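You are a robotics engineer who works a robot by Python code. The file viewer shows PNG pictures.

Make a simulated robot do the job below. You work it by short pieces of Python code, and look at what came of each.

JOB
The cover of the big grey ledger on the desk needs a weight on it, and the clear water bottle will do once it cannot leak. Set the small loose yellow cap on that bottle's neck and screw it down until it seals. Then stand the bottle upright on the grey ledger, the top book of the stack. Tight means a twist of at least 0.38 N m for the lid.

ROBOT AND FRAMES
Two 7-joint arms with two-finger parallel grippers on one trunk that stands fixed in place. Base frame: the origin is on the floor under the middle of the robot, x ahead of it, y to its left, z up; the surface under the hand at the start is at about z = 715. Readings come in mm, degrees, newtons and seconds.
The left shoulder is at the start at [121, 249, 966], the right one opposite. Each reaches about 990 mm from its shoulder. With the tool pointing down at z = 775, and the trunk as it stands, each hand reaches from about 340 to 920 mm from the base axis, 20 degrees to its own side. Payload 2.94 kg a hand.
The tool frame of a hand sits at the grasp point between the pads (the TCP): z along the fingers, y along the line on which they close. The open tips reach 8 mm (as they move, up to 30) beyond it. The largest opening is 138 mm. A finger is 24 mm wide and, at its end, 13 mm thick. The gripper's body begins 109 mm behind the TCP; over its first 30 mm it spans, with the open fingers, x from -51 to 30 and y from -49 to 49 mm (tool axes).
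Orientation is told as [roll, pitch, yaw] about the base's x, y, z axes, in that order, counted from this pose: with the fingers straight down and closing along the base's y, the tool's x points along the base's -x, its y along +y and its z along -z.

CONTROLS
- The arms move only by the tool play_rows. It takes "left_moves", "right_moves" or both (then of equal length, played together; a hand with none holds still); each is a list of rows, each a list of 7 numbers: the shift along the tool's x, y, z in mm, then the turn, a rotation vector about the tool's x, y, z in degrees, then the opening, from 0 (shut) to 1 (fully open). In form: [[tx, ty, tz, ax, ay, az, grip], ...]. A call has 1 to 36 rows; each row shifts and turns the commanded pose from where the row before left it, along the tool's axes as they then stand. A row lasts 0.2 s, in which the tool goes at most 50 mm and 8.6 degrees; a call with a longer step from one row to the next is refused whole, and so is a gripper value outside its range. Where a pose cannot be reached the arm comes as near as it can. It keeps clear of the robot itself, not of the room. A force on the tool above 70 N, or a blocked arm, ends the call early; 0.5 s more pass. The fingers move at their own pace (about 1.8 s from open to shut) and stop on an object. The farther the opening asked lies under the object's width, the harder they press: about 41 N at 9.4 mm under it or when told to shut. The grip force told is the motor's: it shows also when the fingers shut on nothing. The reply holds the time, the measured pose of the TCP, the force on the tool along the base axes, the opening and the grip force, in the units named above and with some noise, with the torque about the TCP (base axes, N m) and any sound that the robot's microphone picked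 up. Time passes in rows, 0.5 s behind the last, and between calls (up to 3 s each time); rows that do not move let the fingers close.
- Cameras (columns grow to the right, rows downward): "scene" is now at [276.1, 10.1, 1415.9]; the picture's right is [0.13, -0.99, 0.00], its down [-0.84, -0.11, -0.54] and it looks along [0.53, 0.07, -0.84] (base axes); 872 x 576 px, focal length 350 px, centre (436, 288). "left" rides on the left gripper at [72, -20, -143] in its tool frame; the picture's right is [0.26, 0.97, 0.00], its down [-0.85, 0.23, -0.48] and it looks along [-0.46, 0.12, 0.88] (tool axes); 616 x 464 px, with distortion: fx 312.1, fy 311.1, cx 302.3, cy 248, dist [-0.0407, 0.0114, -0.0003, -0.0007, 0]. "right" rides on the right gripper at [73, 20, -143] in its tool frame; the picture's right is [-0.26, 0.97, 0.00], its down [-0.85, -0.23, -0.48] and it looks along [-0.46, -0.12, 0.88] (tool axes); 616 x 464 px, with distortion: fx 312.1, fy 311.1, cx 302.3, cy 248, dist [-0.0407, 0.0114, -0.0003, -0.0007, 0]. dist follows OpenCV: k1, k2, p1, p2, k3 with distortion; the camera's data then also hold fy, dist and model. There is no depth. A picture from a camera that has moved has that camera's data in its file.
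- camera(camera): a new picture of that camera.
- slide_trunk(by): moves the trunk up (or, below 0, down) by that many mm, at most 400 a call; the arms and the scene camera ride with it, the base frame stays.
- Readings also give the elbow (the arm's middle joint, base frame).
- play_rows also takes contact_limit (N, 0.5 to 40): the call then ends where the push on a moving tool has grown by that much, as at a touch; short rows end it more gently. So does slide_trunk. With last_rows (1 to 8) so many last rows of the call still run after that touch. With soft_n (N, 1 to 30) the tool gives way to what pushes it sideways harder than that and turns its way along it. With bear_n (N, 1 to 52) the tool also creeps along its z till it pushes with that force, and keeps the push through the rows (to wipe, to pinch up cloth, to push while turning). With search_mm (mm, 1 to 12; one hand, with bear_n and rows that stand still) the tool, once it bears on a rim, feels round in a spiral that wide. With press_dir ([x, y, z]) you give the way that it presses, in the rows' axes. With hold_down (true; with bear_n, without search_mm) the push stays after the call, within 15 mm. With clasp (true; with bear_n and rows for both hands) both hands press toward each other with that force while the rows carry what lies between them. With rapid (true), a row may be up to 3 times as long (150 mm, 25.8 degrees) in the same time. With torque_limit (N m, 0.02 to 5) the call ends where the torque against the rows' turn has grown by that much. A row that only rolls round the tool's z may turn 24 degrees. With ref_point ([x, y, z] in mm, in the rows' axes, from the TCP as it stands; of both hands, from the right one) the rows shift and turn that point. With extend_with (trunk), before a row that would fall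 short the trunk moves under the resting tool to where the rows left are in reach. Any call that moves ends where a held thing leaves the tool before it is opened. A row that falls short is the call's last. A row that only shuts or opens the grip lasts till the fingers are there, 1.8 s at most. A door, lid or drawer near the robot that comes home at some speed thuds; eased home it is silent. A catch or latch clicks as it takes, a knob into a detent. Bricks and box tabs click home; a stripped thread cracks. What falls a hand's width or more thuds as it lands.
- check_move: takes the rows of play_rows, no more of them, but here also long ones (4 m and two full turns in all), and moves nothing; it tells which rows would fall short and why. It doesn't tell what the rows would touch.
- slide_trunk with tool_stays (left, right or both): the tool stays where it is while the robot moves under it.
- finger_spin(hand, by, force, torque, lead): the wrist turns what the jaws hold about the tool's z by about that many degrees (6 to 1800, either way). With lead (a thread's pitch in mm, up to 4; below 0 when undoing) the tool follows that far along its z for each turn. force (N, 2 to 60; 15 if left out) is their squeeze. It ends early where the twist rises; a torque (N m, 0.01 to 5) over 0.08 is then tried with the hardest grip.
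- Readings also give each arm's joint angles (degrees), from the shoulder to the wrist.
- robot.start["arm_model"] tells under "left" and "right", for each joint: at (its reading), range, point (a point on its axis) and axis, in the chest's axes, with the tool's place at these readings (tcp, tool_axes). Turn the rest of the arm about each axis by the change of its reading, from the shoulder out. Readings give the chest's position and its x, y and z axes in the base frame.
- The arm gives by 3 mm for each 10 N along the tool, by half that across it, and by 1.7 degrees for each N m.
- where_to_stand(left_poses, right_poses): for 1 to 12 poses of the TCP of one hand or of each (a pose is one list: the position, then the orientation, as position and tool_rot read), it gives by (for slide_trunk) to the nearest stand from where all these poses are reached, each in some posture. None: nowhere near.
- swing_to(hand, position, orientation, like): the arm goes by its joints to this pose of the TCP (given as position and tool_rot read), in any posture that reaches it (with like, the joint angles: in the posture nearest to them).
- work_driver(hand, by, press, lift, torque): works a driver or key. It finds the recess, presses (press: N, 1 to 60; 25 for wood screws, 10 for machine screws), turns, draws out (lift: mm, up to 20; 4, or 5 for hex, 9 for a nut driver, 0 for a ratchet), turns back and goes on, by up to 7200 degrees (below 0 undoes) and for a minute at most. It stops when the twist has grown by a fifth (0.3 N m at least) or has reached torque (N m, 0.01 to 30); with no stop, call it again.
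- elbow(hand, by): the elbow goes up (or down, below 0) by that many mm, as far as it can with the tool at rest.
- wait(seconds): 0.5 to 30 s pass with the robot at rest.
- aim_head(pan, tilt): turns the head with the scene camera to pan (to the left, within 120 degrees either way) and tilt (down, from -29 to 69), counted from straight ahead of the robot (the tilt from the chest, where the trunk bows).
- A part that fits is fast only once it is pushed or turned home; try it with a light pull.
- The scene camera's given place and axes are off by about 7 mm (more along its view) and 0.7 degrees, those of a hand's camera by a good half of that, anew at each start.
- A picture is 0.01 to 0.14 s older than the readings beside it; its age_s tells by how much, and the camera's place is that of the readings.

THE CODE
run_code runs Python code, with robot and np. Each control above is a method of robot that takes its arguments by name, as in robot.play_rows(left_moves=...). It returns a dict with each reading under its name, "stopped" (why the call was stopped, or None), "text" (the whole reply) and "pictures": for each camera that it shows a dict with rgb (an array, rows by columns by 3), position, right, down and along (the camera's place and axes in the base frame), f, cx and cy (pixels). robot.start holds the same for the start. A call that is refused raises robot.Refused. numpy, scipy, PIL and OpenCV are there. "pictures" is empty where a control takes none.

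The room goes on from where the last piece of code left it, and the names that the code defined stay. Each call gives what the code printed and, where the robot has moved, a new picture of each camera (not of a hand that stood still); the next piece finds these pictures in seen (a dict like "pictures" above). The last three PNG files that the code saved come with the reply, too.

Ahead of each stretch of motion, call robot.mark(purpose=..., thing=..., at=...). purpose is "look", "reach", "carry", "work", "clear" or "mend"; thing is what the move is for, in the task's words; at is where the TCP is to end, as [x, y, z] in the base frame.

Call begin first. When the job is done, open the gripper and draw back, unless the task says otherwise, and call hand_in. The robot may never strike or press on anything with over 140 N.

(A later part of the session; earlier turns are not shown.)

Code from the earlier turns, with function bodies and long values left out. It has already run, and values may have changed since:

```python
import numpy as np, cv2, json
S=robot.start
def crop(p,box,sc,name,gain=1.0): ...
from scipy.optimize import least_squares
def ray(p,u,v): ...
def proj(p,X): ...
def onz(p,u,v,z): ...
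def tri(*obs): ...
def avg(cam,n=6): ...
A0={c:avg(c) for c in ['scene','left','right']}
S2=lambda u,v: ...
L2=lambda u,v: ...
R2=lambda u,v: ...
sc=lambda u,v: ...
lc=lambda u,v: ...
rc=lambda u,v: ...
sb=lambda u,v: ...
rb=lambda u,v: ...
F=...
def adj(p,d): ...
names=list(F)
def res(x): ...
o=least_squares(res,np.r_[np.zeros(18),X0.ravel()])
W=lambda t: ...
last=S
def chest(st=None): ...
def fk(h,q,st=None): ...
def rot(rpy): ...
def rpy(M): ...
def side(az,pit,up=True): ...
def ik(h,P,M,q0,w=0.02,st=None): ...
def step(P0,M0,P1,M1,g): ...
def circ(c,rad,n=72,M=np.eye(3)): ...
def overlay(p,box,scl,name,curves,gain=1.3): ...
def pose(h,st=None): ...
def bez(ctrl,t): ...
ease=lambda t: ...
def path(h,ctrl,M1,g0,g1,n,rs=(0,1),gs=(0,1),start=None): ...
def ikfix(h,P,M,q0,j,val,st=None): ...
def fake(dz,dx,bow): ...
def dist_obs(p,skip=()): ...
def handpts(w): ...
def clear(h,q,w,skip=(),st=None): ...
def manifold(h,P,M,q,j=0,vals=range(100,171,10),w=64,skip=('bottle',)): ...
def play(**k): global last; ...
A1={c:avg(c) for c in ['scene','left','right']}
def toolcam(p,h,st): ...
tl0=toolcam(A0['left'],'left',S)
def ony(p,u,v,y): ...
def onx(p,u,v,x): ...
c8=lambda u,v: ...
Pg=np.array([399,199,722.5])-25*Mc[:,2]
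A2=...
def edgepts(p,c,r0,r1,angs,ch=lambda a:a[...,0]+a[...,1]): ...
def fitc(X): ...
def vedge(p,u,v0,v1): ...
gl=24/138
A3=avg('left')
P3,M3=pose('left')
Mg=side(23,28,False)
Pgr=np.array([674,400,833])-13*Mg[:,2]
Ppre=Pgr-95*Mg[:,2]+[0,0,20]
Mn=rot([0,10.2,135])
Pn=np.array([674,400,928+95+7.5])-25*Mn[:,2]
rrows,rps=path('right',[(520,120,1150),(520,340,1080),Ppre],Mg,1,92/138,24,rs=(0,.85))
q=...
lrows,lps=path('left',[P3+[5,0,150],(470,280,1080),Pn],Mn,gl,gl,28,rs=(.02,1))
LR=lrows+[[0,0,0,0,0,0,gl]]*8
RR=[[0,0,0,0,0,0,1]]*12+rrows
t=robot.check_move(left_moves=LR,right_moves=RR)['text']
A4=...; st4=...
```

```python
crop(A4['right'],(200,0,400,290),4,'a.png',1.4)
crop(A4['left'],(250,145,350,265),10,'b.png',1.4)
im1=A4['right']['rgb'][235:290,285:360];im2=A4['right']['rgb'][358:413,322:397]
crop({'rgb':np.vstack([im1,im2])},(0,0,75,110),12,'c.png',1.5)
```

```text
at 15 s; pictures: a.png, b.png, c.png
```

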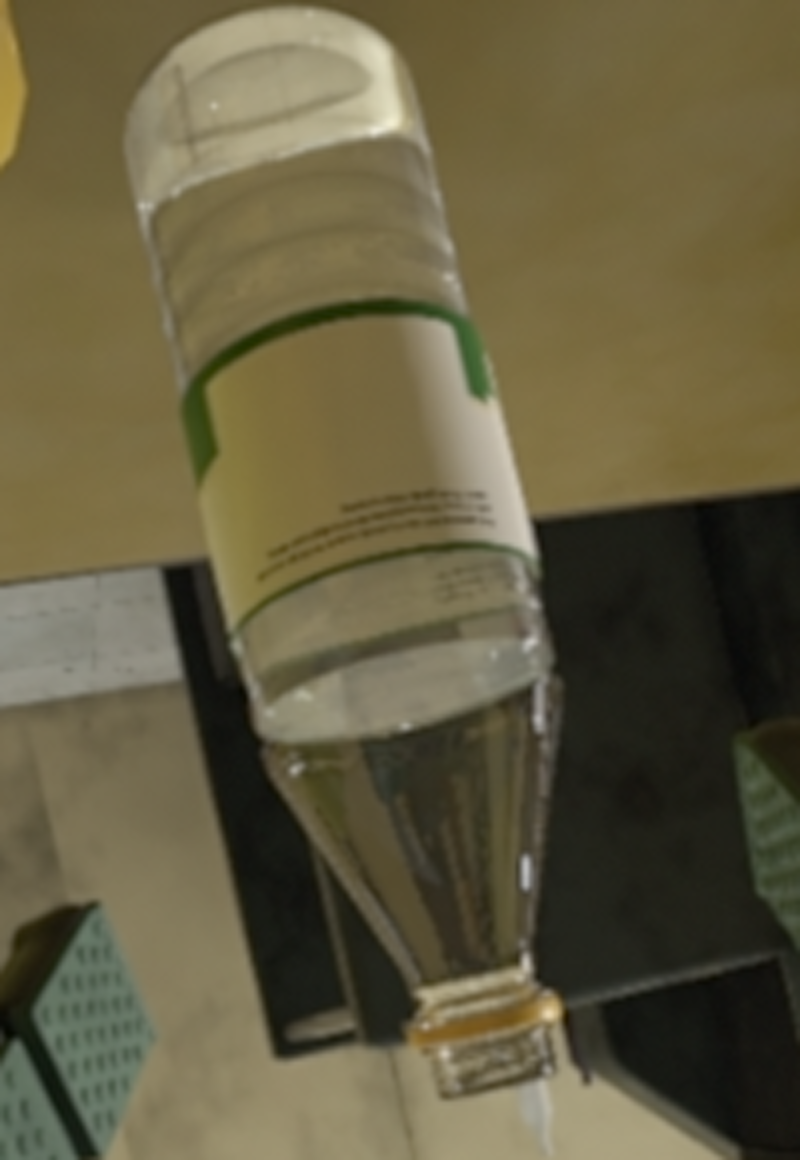

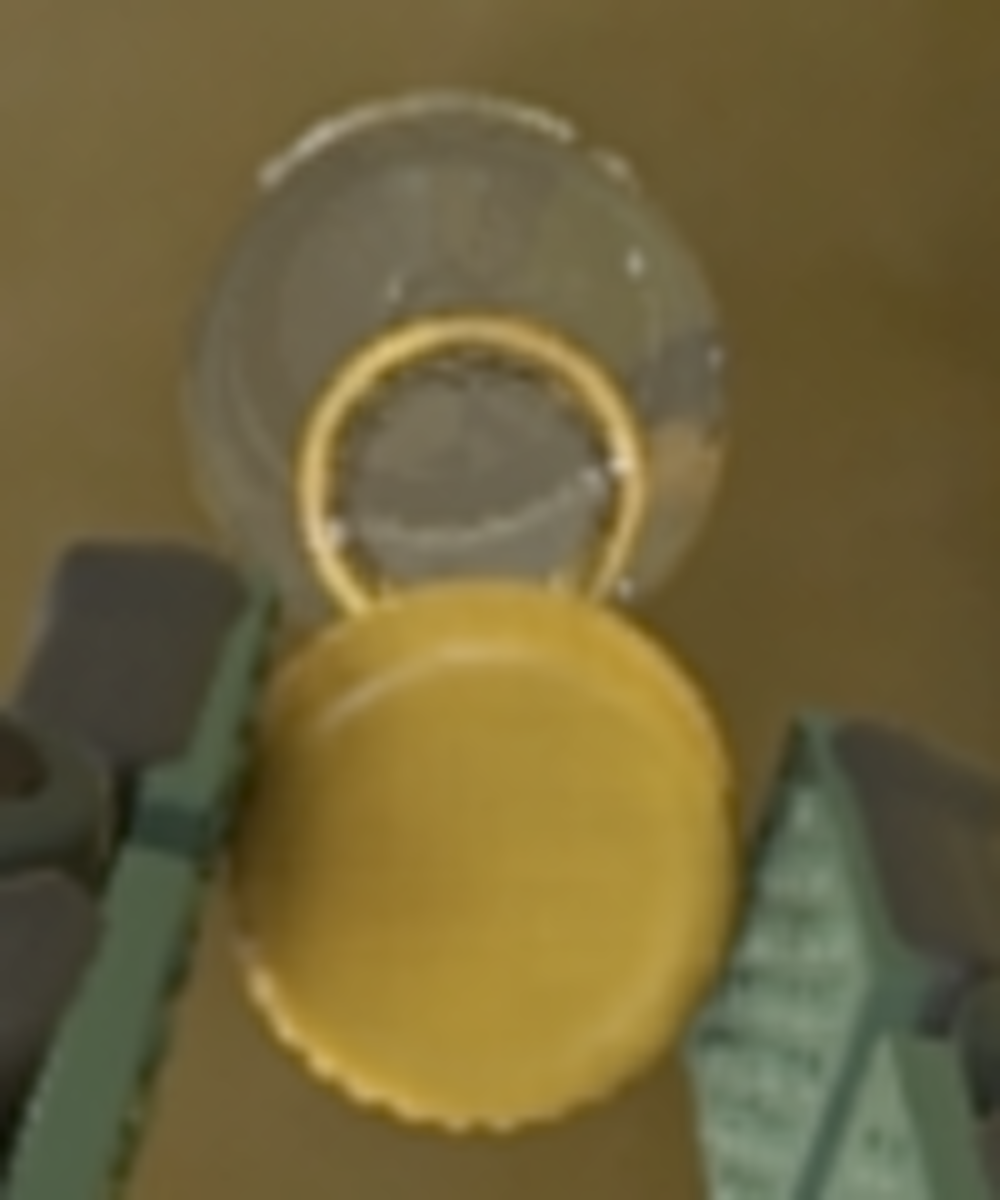

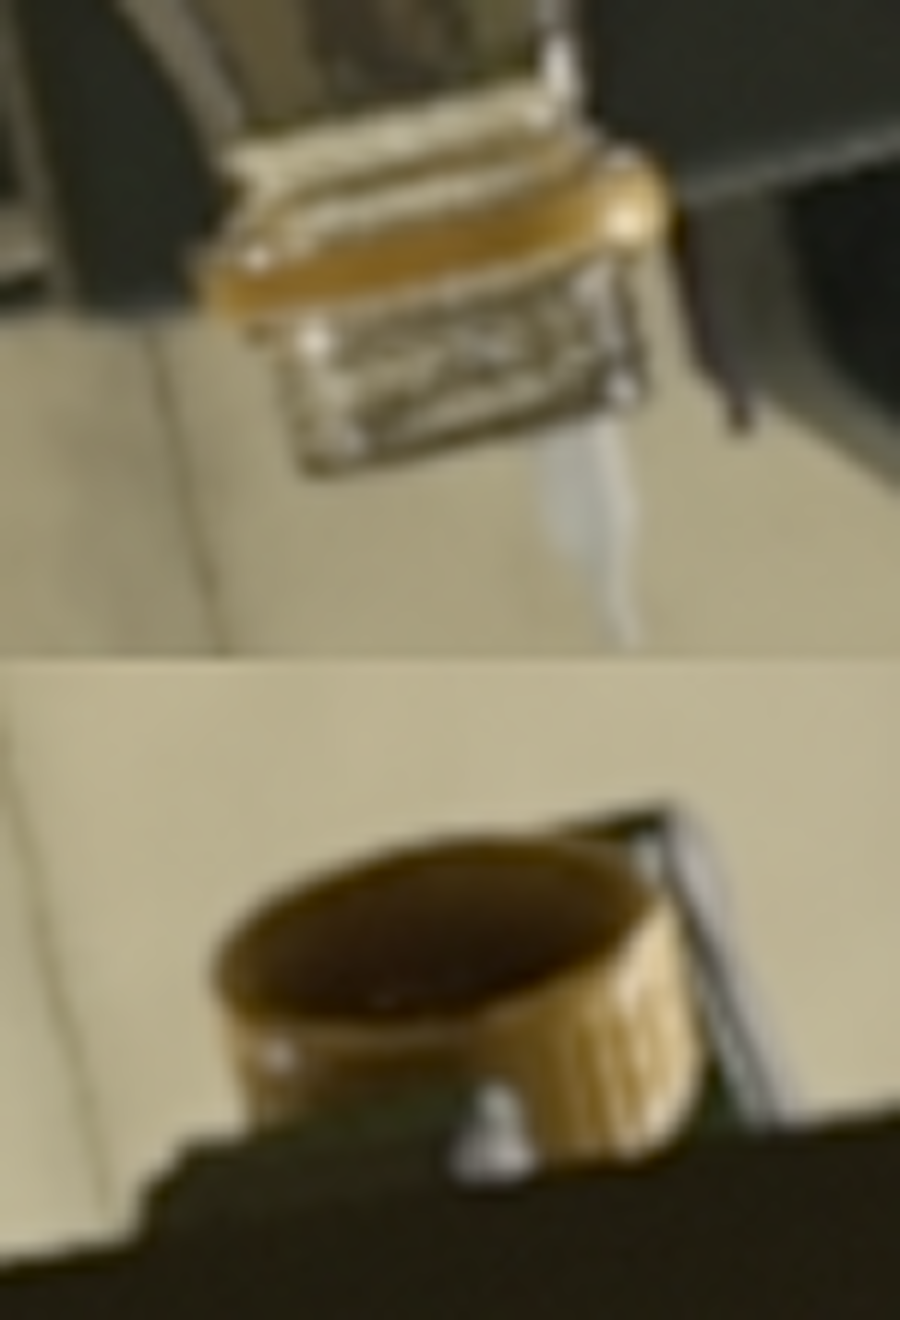

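```python
def adjc(p,d):  # mount error in camera axes
    B=np.c_[p['right'],p['down'],p['along']];return adj(p,np.r_[B@d[:3],B@d[3:]])
views={'s':('s',A0['scene']),'l':('l',A0['left']),'r':('r',A0['right']),'l1':('l',A1['left']),'l2':('l',A2),'l4':('l',A4['left']),'r4':('r',A4['right'])}
e=edgepts(A4['left'],(296.8,193),15.5,20,range(140,400,8));ringL=fitc(e)[0];print(ringL)
G={k:list(v) for k,v in F.items()}
G['ring']+=[('l4',*ringL[:2]),('r4',285+435/12-.46,235+245/12-.46)]
G['cap']+=[('l1',*proj(A1['left'],[403.98,197.93,724])[0]),('l2',*proj(A2,[404.83,198.9,724])[0])]
G['T_fl']+=[('l4',36.5,135.5)]
tr0=toolcam(A0['right'],'right',S)
tips={'l':(tl0,[(L2(1063,638),(11.7,69,8)),(L2(1020,718),(-11.7,69,8)),(L2(427,480),(11.7,-69,8)),(L2(422,585),(-11.7,-69,8))]),
      'r':(tr0,[(R2(1096,457),(11.7,69,8)),(R2(1102,562),(-11.7,69,8)),(R2(447,620),(11.7,-69,8)),(R2(494,705),(-11.7,-69,8))])}
def res(x):
    D={c:x[6*i:6*i+6] for i,c in enumerate('slr')}
    cs={k:adjc(p,D[c]) for k,(c,p) in views.items()}
    X=x[18:].reshape(-1,3);o=[]
    for n,Xi in zip(names,X):
        for c,u,v in G[n]: o+=list((proj(cs[c],Xi)[0]-[u,v])/(0.6 if len(c)==1 else 1.0))
        if n[:2]=='T_': o.append((Xi[2]-715)/1.5)
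        if n=='cap': o.append((Xi[2]-726)/2)
    o+=[(X[-1,2]-X[-2,2]),(X[-1,2]-X[-3,2])]
    for c,(p,ob) in tips.items():
        for uv,Xt in ob: o+=list((proj(adjc(p,D[c]),Xt)[0]-uv[1:])/2)
    o+=list(x[:18]/np.array([4,4,7]+[.5]*3+([3]*3+[.3]*3)*2))
    return o
o2=least_squares(res,np.r_[np.zeros(18),o.x[18:]])
print(o2.cost,o2.x[:18].reshape(3,6))
for n,X in zip(names,o2.x[18:].reshape(-1,3)): print(n,X)
D={c:o2.x[6*i:6*i+6] for i,c in enumerate(['scene','left','right'])}
K4={c:adjc(A4[c],D[c]) for c in A4}
Bx=o2.x[18:].reshape(-1,3)[3]
def prof(p,u,v,ax):
    o_,d=ray(p,u,v);t=((ax[:2]-o_[:2])@d[:2])/(d[:2]@d[:2]);X=o_+t*d;n=np.array([-d[1],d[0]])/np.linalg.norm(d[:2]);return round(X[2],1),round((X[:2]-ax[:2])@n,1)
a4=lambda u,v:(200+(u+.5)/4-.5,(v+.5)/4-.5)
for pr in [((124,140),(408,70)),((181,405),(478,330)),((230,640),(540,575)),((250,720),(556,660)),((264,760),(562,690)),((413,990),(528,968))]:
    print([prof(K4['right'],*a4(*uv),Bx) for uv in pr])
for uv in [(197,268),(215,322),(655,165),(672,225),(305,478),(650,400)]: print(prof(K4['right'],285+uv[0]/12-.46,235+uv[1]/12-.46,Bx))
for uv in [(215,985),(672,885)]: print('cap',prof(K4['right'],322+uv[0]/12-.46,358+(uv[1]-660)/12-.46,Bx))
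```

```text
[296.61 193.31  16.98]
9.137405126910318 [[ 3.85 -3.37 -1.07 -0.12  0.28  0.38]
 [ 2.21 -3.7  -0.53 -0.1  -0.2  -0.01]
 [-0.79  0.55  2.29  0.02 -0.33  0.1 ]]
cap [400.53 199.64 726.06]
blue [510.87 288.25 784.63]
orange [580.57 308.3  813.41]
ring [676.48 399.16 913.6 ]
black [560.69  39.54 961.25]
yel [479.29 -10.85 954.45]
T_nr [ 282.77 -396.03  714.71]
T_fl [915.62 696.11 714.85]
T_nl [285.5  695.27 714.67]
T_fr [ 916.28 -397.09  715.04]
led_nl [740.54   9.9  790.67]
led_nr [ 731.44 -286.6   790.68]
led_fl [908.52   3.28 790.67]
[(np.float64(715.4), np.float64(-29.6)), (np.float64(717.5), np.float64(32.0))]
[(np.float64(774.2), np.float64(-30.8)), (np.float64(775.2), np.float64(33.0))]
[(np.float64(825.0), np.float64(-32.1)), (np.float64(827.9), np.float64(33.2))]
[(np.float64(842.2), np.float64(-32.0)), (np.float64(845.6), np.float64(32.2))]
[(np.float64(850.9), np.float64(-31.1)), (np.float64(851.8), np.float64(32.0))]
[(np.float64(904.2), np.float64(-12.2)), (np.float64(905.3), np.float64(11.9))]
(np.float64(911.7), np.float64(-15.7))
(np.float64(915.6), np.float64(-15.3))
(np.float64(912.1), np.float64(16.6))
(np.float64(916.3), np.float64(16.8))
(np.float64(927.5), np.float64(-11.8))
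(np.float64(927.7), np.float64(12.5))
cap (np.float64(1022.6), np.float64(-9.3))
cap (np.float64(1021.9), np.float64(22.8))
at 15 s; pictures: none, as the robot has not moved
```

```python
Bax=np.array([676.3,399.7,833]);Pgr=Bax-13*Mg[:,2]
rows,ps=path('right',[Pgr-45*Mg[:,2],Pgr],Mg,92/138,84/138,10)
t=robot.check_move(right_moves=rows)['text'];print(t)
if 'every row' in t:
    robot.mark(purpose='reach',thing='clear water bottle',at=[float(x) for x in Pgr])
    play(right_moves=rows)
    A5={c:avg(c) for c in ['scene','left','right']};st5=last
    crop(A5['left'],(230,120,460,320),5,'a.png',1.4)
```

```text
every row is in reach
time: 17.9
left_position: [669.9, 405.2, 1054.2]
left_tool_rot: [0.0, 10.4, 135.1]
left_force: [0.7, 0.3, -0.2]
left_moment: [0.01, 0.0, -0.01]
left_grip_width: 31.9
left_grasp_force: 24.2
left_joint angles: [-18.7, 143.0, 48.6, 72.0, 136.7, -91.6, 154.2]
left_elbow: [290.6, 460.5, 1228.0]
right_position: [667.1, 393.2, 838.5]
right_tool_rot: [0.2, -62.2, 23.1]
right_force: [-0.1, 0.1, -0.7]
right_moment: [0.0, 0.02, 0.01]
right_grip_width: 83.0
right_grasp_force: 0.3
right_joint angles: [138.0, -4.2, -99.8, 60.7, -120.1, 54.7, -85.1]
right_elbow: [417.7, -5.9, 1111.4]
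right joints allow a turn about the tool's z of: [280.0, -90.0]
trunk travel left (down, up): [-143.0, 591.0]
chest position: [102.6, 0.1, 973.0]
chest axes: [[0.9595, -0.0001, -0.2817], [0.0, 1.0, -0.0005], [0.2817, 0.0005, 0.9595]]
head pan, tilt: [7.8, 57.6]
at 18 s; pictures: scene, right, a.png
```

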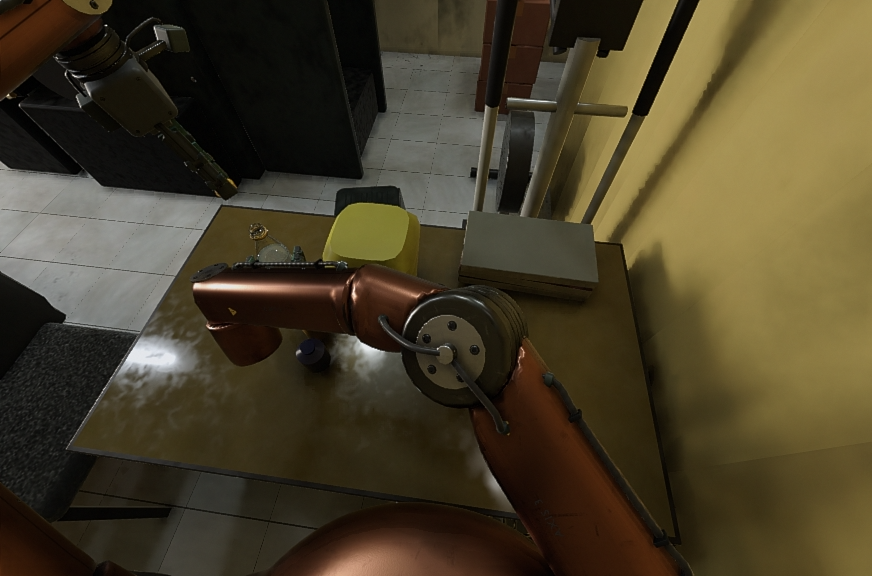

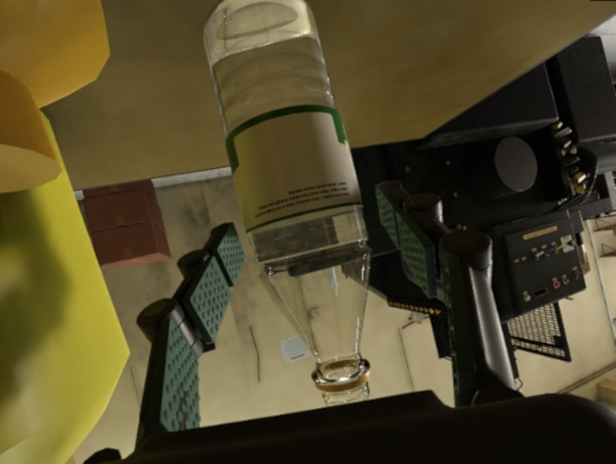

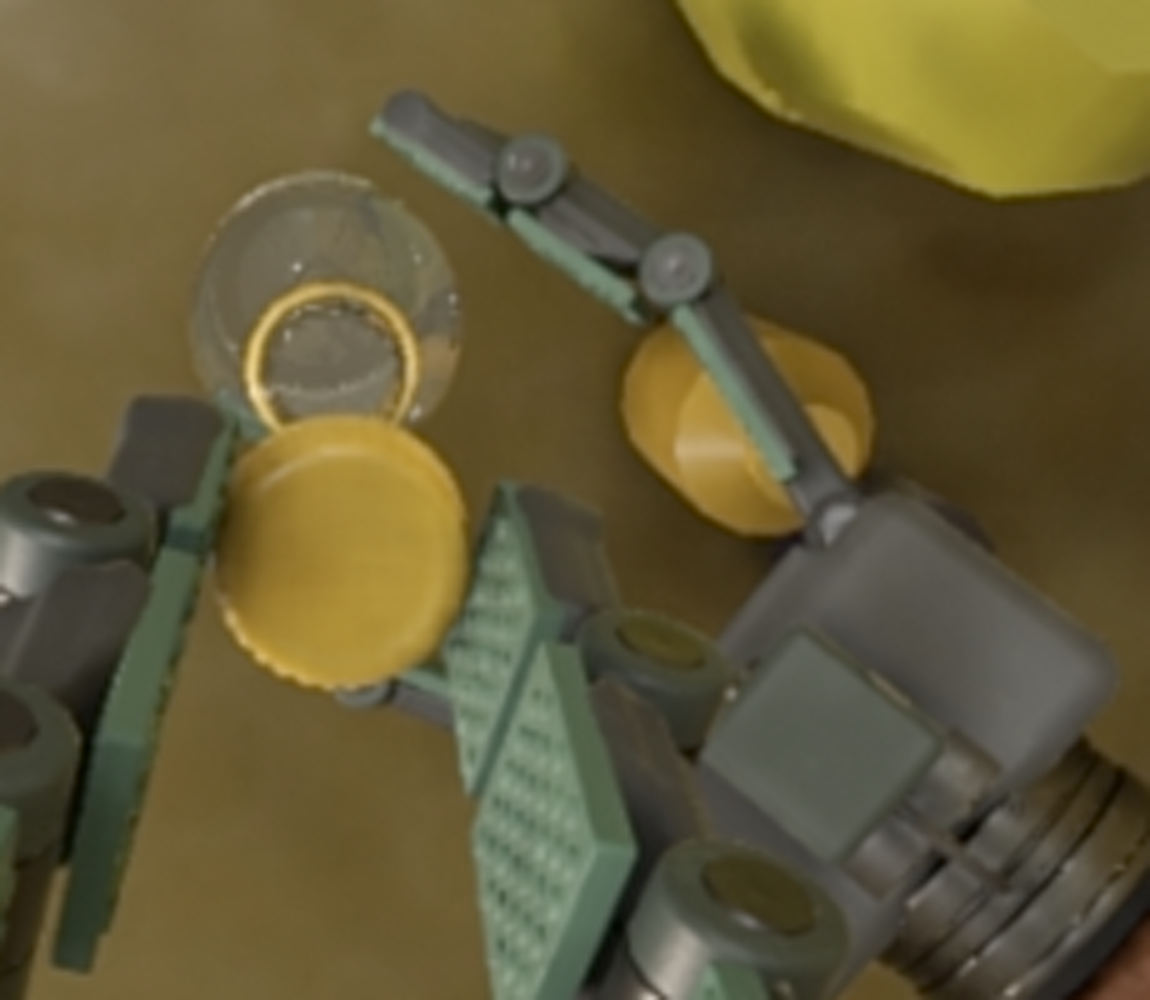

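```python
TR=adjc(tr0,D['right']);TL=adjc(tl0,D['left'])
def camat(T,P,M,rgb):
    q=dict(T);q['position']=P+M@T['position'];q['rgb']=rgb
    for k in ['right','down','along']: q[k]=M@T[k]
    return q
Pr,Mr=pose('right');K5=adjc(A5['right'],D['right']);K5b=camat(TR,Pr,Mr,A5['right']['rgb'])
print(K5['position'],K5b['position'],fk('right',last['right_joint angles'])[0],toolcam(A5['right'],'right',last)['position'],toolcam(A4['right'],'right',st4)['position'],tr0['position'])
cs=[circ([676.3,399.7,z],rr) for z,rr in [(774.5,32),(826.5,32.5),(914,16.3)]]
cs+=[Pr+np.array([[x,y,z] for x in (-11.7,11.7) for z in np.arange(0,27,2) ])@Mr.T for y in (-41.5,41.5)]
overlay(K5b,(190,90,430,410),4,'a.png',cs,1.6)
```

```text
[513.65 349.78 842.44] [515.22 346.8  840.74] [667.44 393.79 840.37] [  71.6    21.93 -143.45] [  73.91   18.51 -144.04] [  72.98   18.57 -142.41]
at 18 s; pictures: a.png
```

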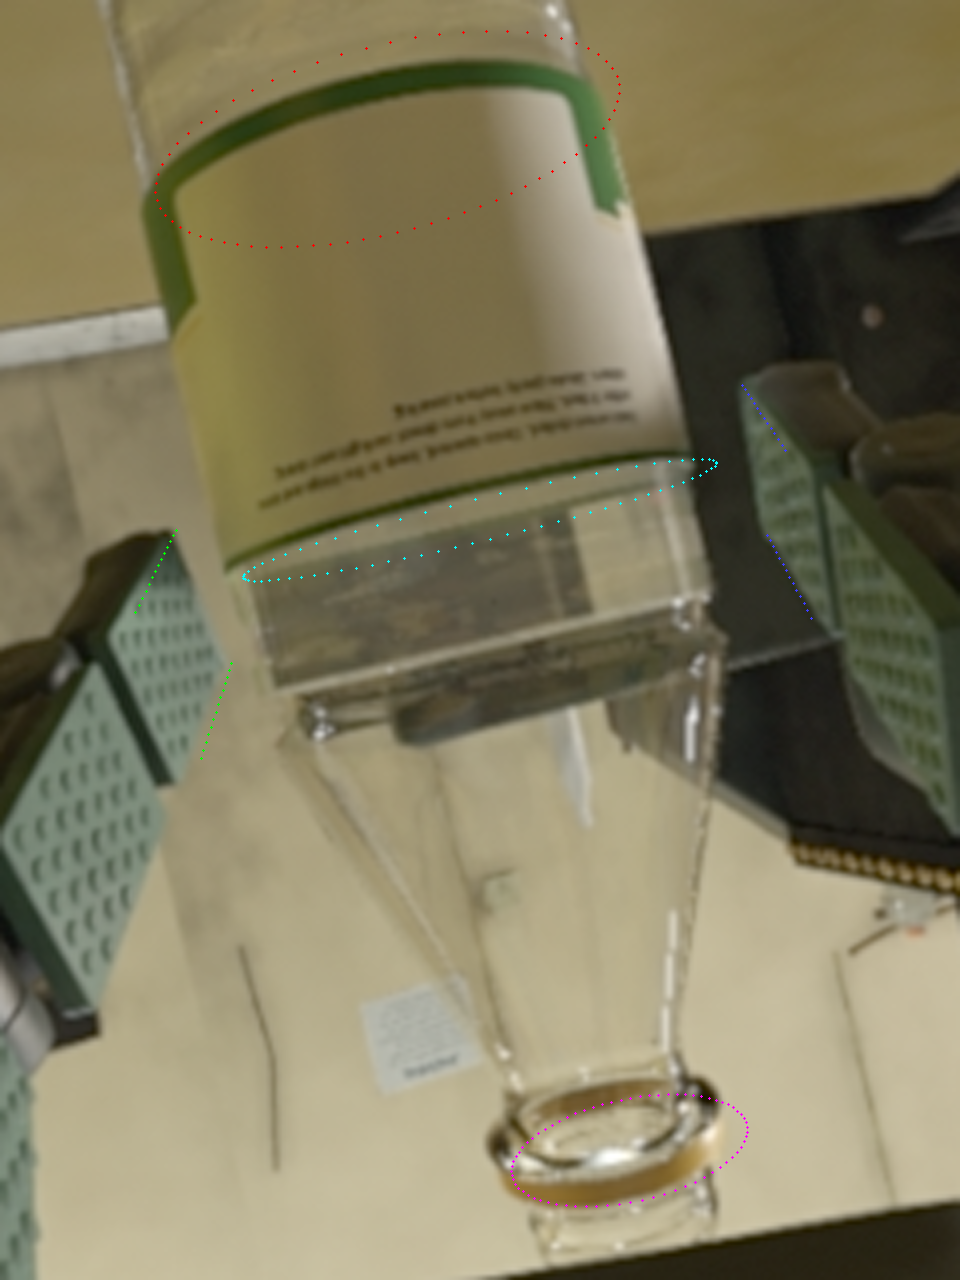

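```python
gr=56/138
robot.mark(purpose='reach',thing='clear water bottle',at=[float(x) for x in Pgr])
play(right_moves=[[0,0,0,0,0,0,gr]])
A6={c:avg(c) for c in ['scene','left','right']};st6=last
K6={c:adjc(A6[c],D[c]) for c in A6}
cs=[circ([676.3,399.7,z],rr) for z,rr in [(774.5,32),(826.5,32.5),(914,16.3)]]
overlay(K6['right'],(190,90,430,410),4,'a.png',cs,1.6)
overlay(K6['left'],(250,145,350,265),10,'b.png',cs[2:],1.4)
print(A4['left']['position'],A5['left']['position'],A6['left']['position'],A5['right']['position'],A6['right']['position'])
```

```text
time: 19.0
left_position: [671.4, 405.7, 1055.2]
left_tool_rot: [0.0, 10.4, 135.1]
left_force: [0.3, -0.7, 0.4]
left_mean force: [0.12, 0.16, -0.01]
left_moment: [0.04, 0.01, -0.02]
left_grip_width: 31.9
left_grasp_force: 23.9
left_joint angles: [-18.7, 143.0, 48.6, 72.0, 136.7, -91.6, 154.2]
left_elbow: [286.5, 460.9, 1225.7]
right_position: [666.7, 393.3, 838.0]
right_tool_rot: [0.3, -62.2, 23.1]
right_force: [0.4, -1.3, -0.4]
right_mean force: [0.52, -0.62, 0.39]
right_moment: [-0.01, 0.02, -0.03]
right_grip_width: 62.5
right_grasp_force: 24.8
right_joint angles: [137.9, -4.3, -99.8, 60.7, -120.1, 54.7, -85.0]
right_elbow: [417.7, -5.9, 1111.4]
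right joints allow a turn about the tool's z of: [280.0, -90.0]
trunk travel left (down, up): [-143.0, 591.0]
chest position: [102.6, 0.1, 973.0]
chest axes: [[0.9595, -0.0002, -0.2817], [0.0001, 1.0, -0.0005], [0.2817, 0.0004, 0.9595]]
head pan, tilt: [7.8, 57.6]
[ 716.6  387.7 1206.3] [ 716.2  387.2 1206.6] [ 716.9  386.7 1207.8] [511.2 350.  842.1] [510.7 350.1 841.7]
at 19 s; pictures: scene, right, a.png, b.png
```

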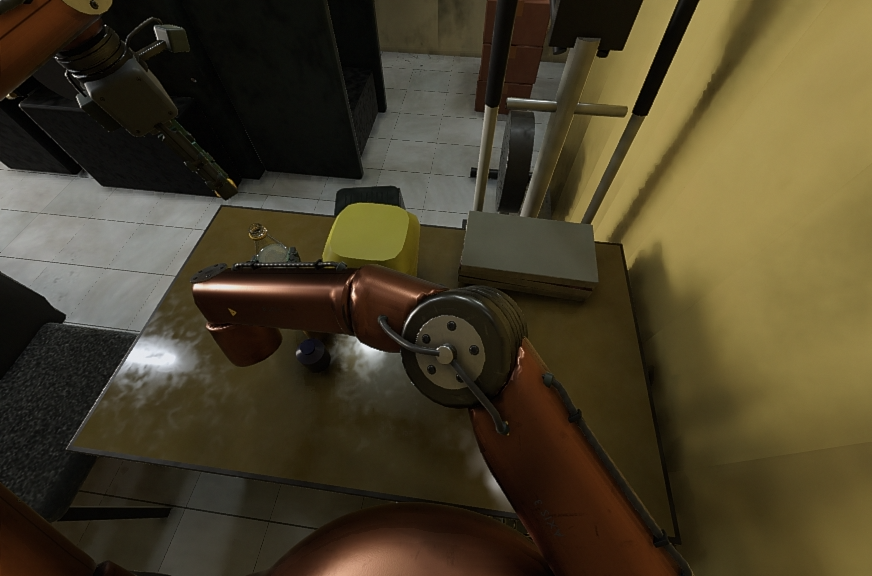

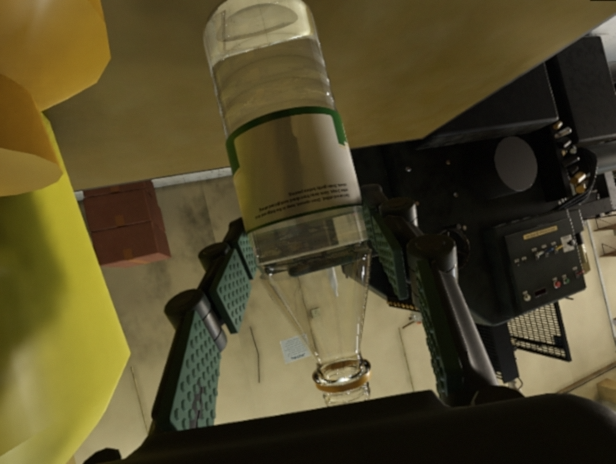

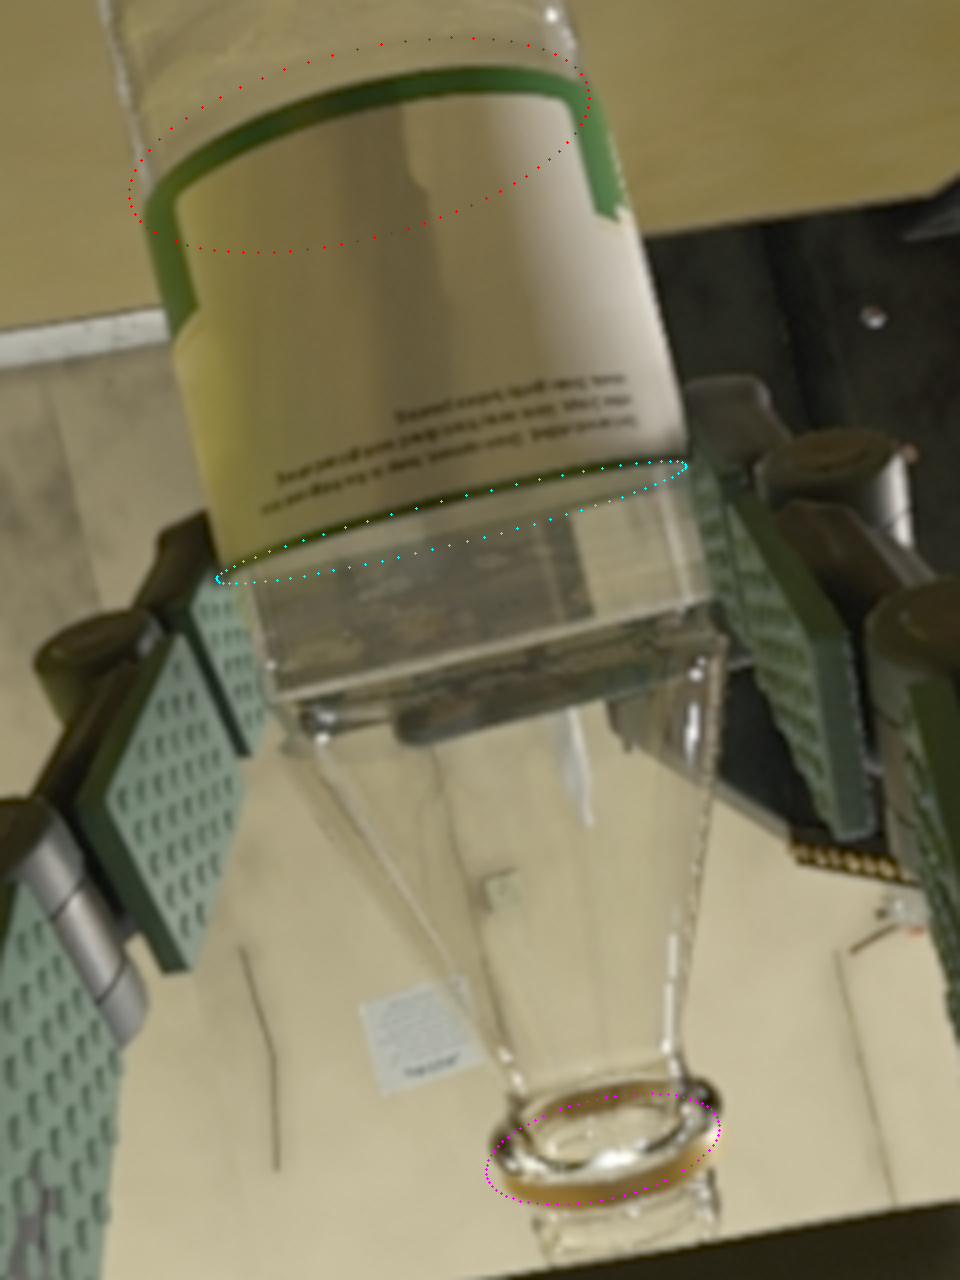

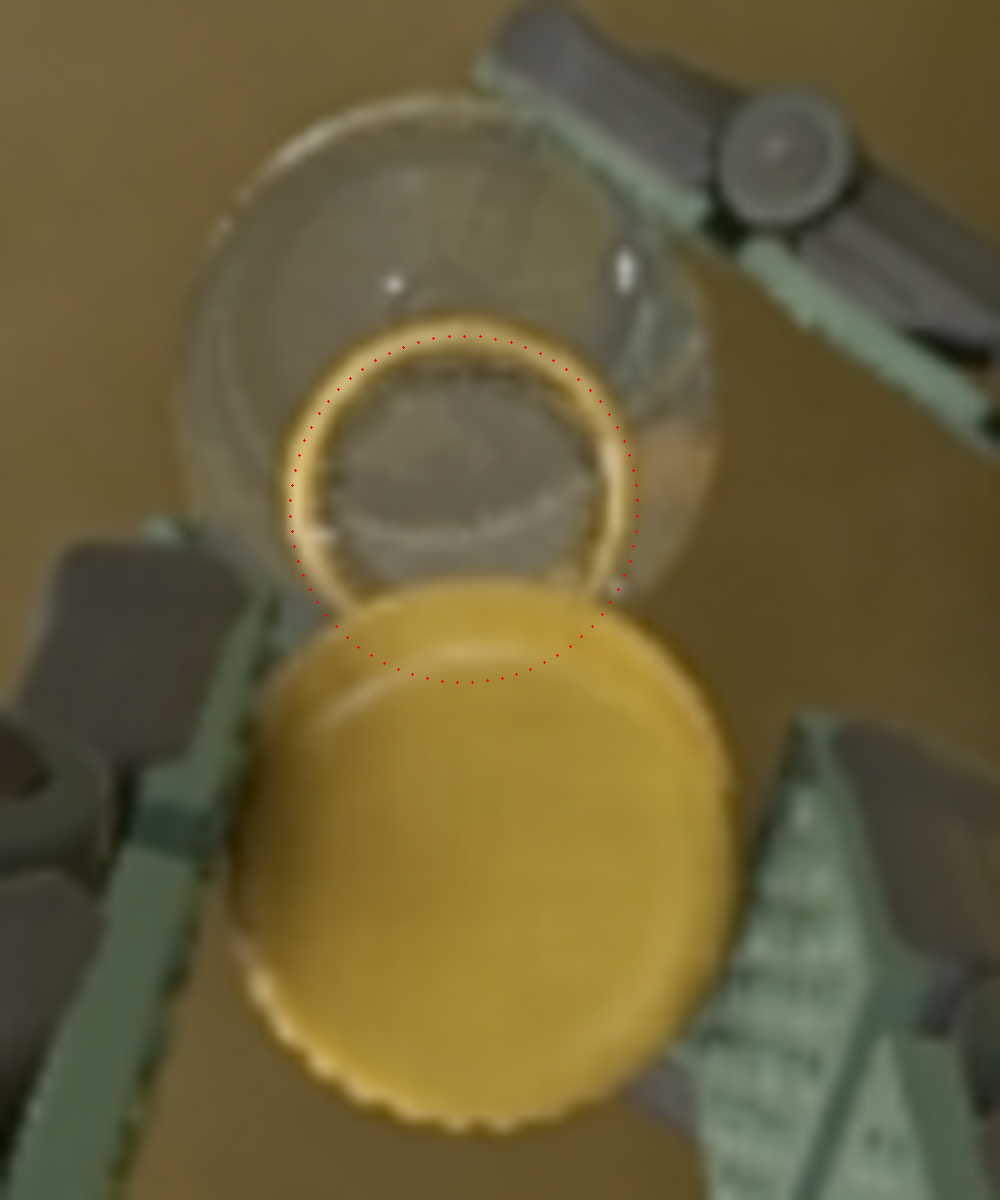

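```python
Pl,Ml=pose('left');Kl=camat(TL,Pl,Ml,A6['left']['rgb'])
ych=lambda a:a[...,0]+a[...,1]
ec=edgepts(Kl,(298.2,231.5),22,30,range(50,151,5));ef=edgepts(Kl,(298,228),21,29,[295,300,305,310,315,320,325,330,335,340,345,350,220,225,230,265,270,275])
zb=Pl[2]-32
print('cap rear',fitc(np.array([onz(Kl,*e,zb+10) for e in ec])),'front',fitc(np.array([onz(Kl,*e,zb+.3) for e in ef])))
allc=np.vstack([[onz(Kl,*e,zb+10) for e in ec],[onz(Kl,*e,zb+.3) for e in ef]]);cc=fitc(allc);print(cc)
er=edgepts(Kl,(295.5,193.5),15.5,20,range(140,400,8));rr_=fitc(np.array([onz(Kl,*e,915) for e in er]));print(rr_)
cap_t=Ml.T@(np.r_[cc[0][:2],zb]-Pl);print('cap bottom centre in tool',cap_t,'delta',rr_[0][:2]-cc[0][:2])
dl=np.r_[rr_[0][:2]-cc[0][:2],927.6+20-zb]
assert np.linalg.norm(dl[:2])<9
Mn=rot([0,10.2,135.1])
rows,ps=path('left',[Pl+dl*[1,1,.5],Pl+dl],Mn,gl,gl,8)
robot.mark(purpose='carry',thing='small loose yellow cap',at=[float(x) for x in Pl+dl-[0,0,26]])
play(left_moves=rows)
A7={c:avg(c) for c in ['scene','left','right']};st7=last
Pl,Ml=pose('left');Kl=camat(TL,Pl,Ml,A7['left']['rgb']);cb=Pl+Ml@cap_t
overlay(Kl,(260,180,340,265),12,'b.png',[circ([*cb[:2],914],16.4),circ(cb,15.3),circ(cb+[0,0,10],15.2)],1.4)
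crop(A7['scene'],(215,185,295,265),12,'a.png',1.6)
```

```text
cap rear (array([673.27, 404.33,  14.35]), np.float64(0.187335483881679)) front (array([674.19, 403.53,  15.63]), np.float64(0.40741989617576174))
(array([674.27, 403.43,  15.52]), np.float64(0.34741963490282074))
(array([677.19, 400.28,  15.88]), np.float64(0.21822982216121348))
cap bottom centre in tool [-2.2  -0.42 32.13] delta [ 2.92 -3.15]
time: 21.0
left_position: [672.9, 403.3, 980.0]
left_tool_rot: [0.1, 10.3, 135.2]
left_force: [-0.7, 0.6, 0.2]
left_moment: [-0.03, 0.03, 0.01]
left_grip_width: 31.9
left_grasp_force: 24.1
left_joint angles: [-21.1, 139.2, 46.6, 82.9, 133.9, -82.0, 157.2]
left_elbow: [284.9, 481.2, 1205.6]
right_position: [667.0, 393.7, 838.1]
right_tool_rot: [0.2, -62.0, 23.2]
right_force: [-0.2, 0.1, 0.6]
right_moment: [-0.05, 0.05, -0.02]
right_grip_width: 62.5
right_grasp_force: 24.3
right_joint angles: [138.9, -4.4, -100.8, 60.6, -118.8, 54.0, -84.8]
right_elbow: [415.4, -1.8, 1114.6]
left joints allow a turn about the tool's z of: [340.0, -20.0]
trunk travel left (down, up): [-143.0, 591.0]
chest position: [101.3, 0.4, 971.7]
chest axes: [[0.9591, -0.0001, -0.283], [0.0, 1.0, -0.0006], [0.283, 0.0006, 0.9591]]
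head pan, tilt: [7.8, 57.6]
at 21 s; pictures: scene, left, b.png, a.png
```

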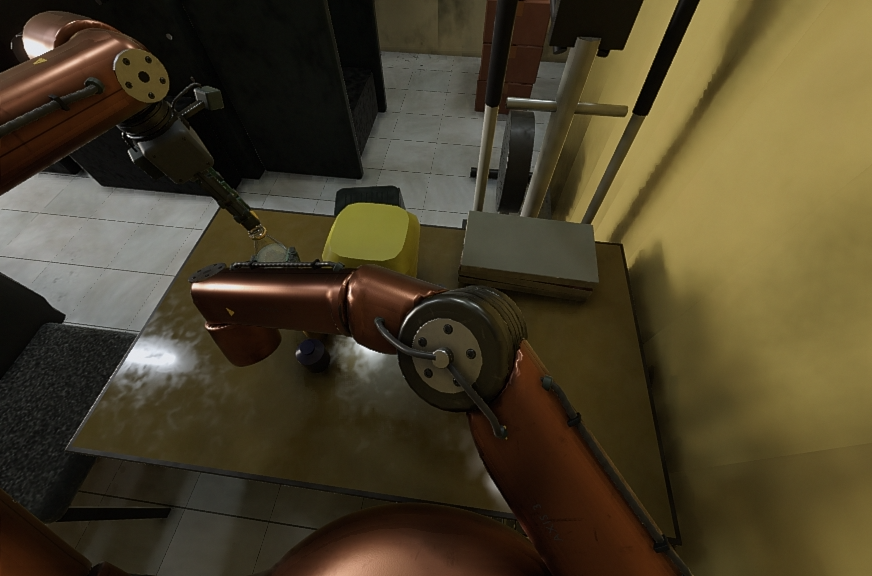

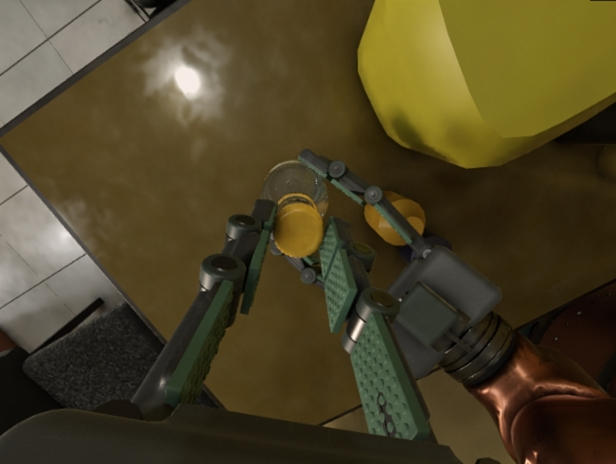

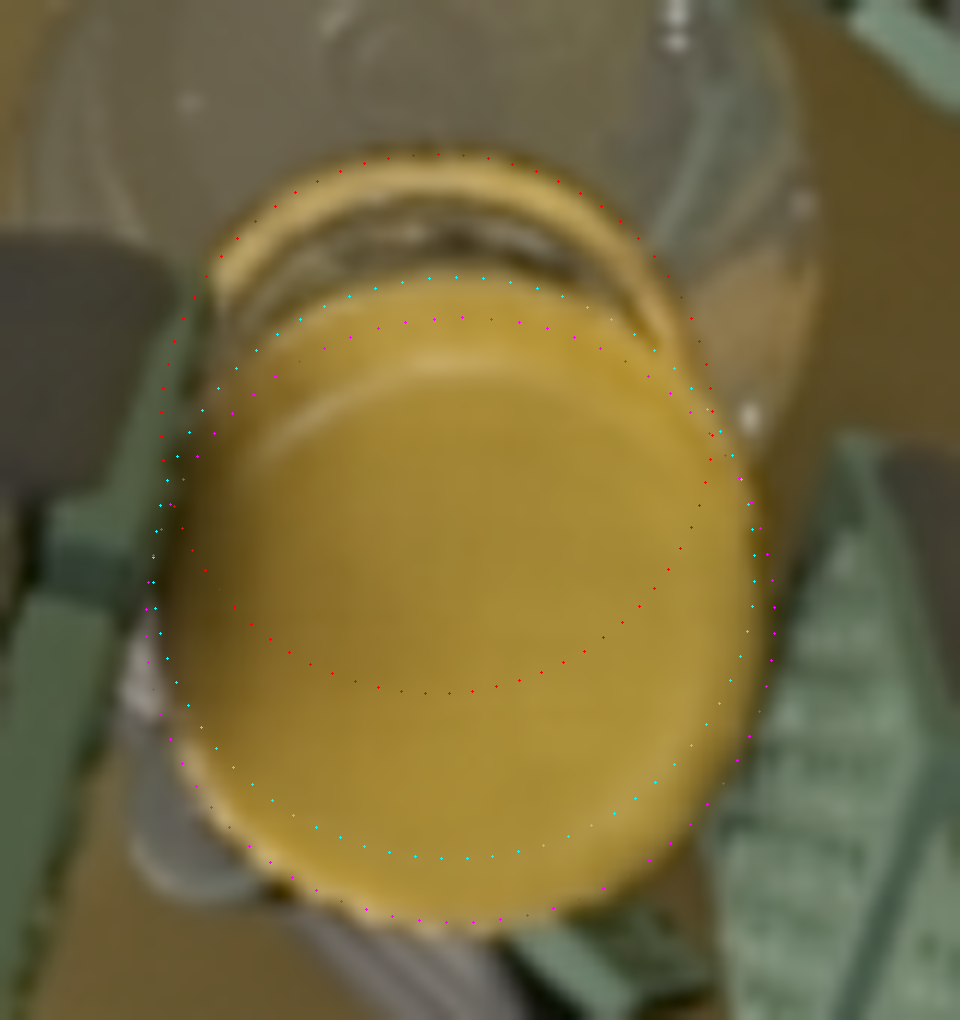

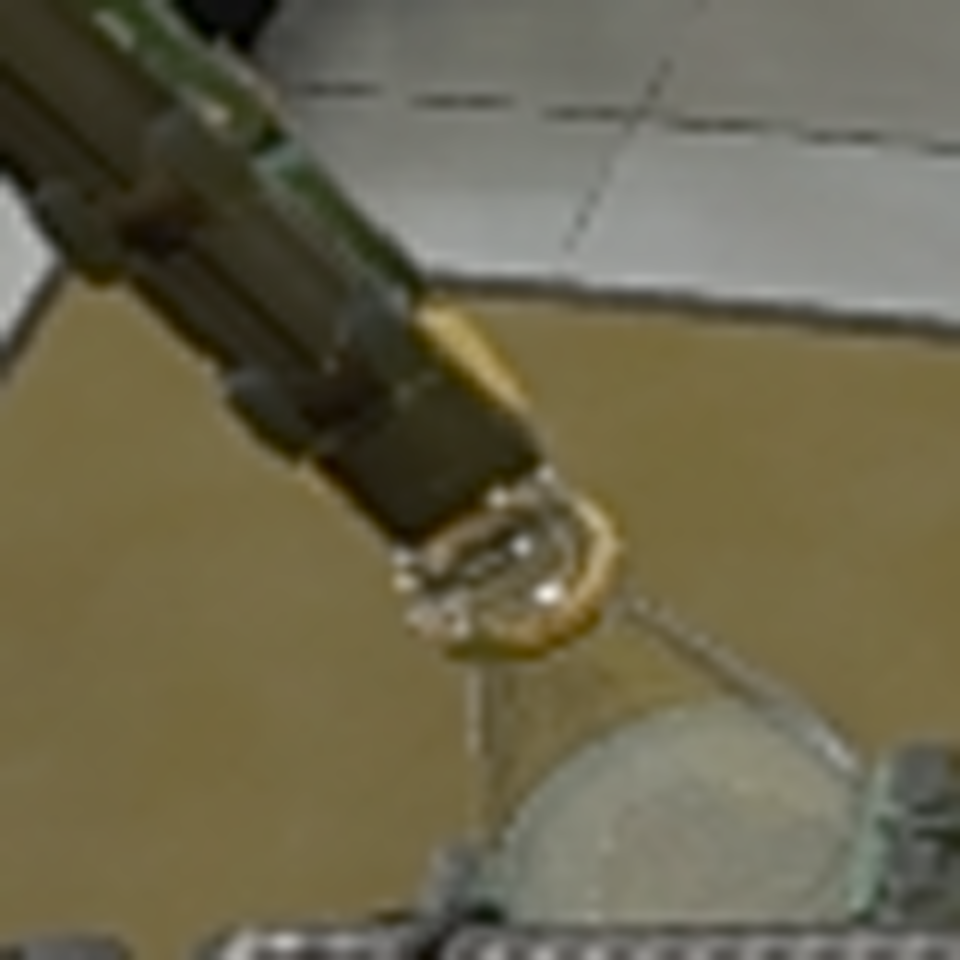

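```python
dn=Ml.T@np.array([0,0,-1.]);print(dn)
steps=[4,4,4,3,3,2]+[1]*12
rows=[[float(x) for x in dn*d+([0,-.15,0] if i<3 else [0,0,0])]+[0,0,0,gl] for i,d in enumerate(steps)]
robot.mark(purpose='carry',thing='small loose yellow cap',at=[float(x) for x in Pl-[0,0,26]])
play(left_moves=rows,contact_limit=4)
def look():
    global A,Pl,Ml,Kl,Kr,cb
    A={c:avg(c,4) for c in ['scene','left','right']}
    Pl,Ml=pose('left');Kl=camat(TL,Pl,Ml,A['left']['rgb']);cb=Pl+Ml@cap_t;print('cap bottom',cb)
    Kr=adjc(A['right'],D['right'])
    overlay(Kl,(260,180,340,265),10,'b.png',[circ([*cb[:2],914],16.4),circ(cb,15.3),circ(cb+[0,0,10],15.2)],1.4)
    crop(A['right'],(295,345,395,420),12,'a.png',1.6)
look()
```

```text
[-0.18 -0.    0.98]
time: 23.4
left_position: [672.3, 402.1, 961.2]
left_tool_rot: [0.1, 10.3, 135.1]
left_force: [-1.3, 0.1, 1.5]
left_moment: [-0.03, -0.05, -0.02]
left_grip_width: 31.9
left_grasp_force: 24.2
left_joint angles: [-21.7, 138.4, 45.8, 85.2, 133.3, -79.6, 157.7]
left_elbow: [287.3, 487.1, 1201.8]
right_position: [667.1, 393.6, 838.1]
right_tool_rot: [0.4, -62.0, 23.0]
right_force: [0.4, 0.1, 1.0]
right_moment: [-0.01, 0.03, -0.02]
right_grip_width: 62.5
right_grasp_force: 25.2
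right_joint angles: [138.9, -4.4, -100.8, 60.5, -118.8, 53.9, -84.9]
right_elbow: [415.4, -1.8, 1114.6]
left joints allow a turn about the tool's z of: [340.0, -20.0]
trunk travel left (down, up): [-143.0, 591.0]
chest position: [101.2, 0.2, 971.6]
chest axes: [[0.9591, -0.0001, -0.2829], [0.0, 1.0, -0.0004], [0.2829, 0.0004, 0.9591]]
head pan, tilt: [7.8, 57.6]
stopped in row 9 (left hand): the force on the tool changed by as much as was asked; the commanded pose now lies on the row's line, as far along as the tool got
cap bottom [675.09 399.83 929.19]
at 23 s; pictures: scene, left, b.png, a.png
```

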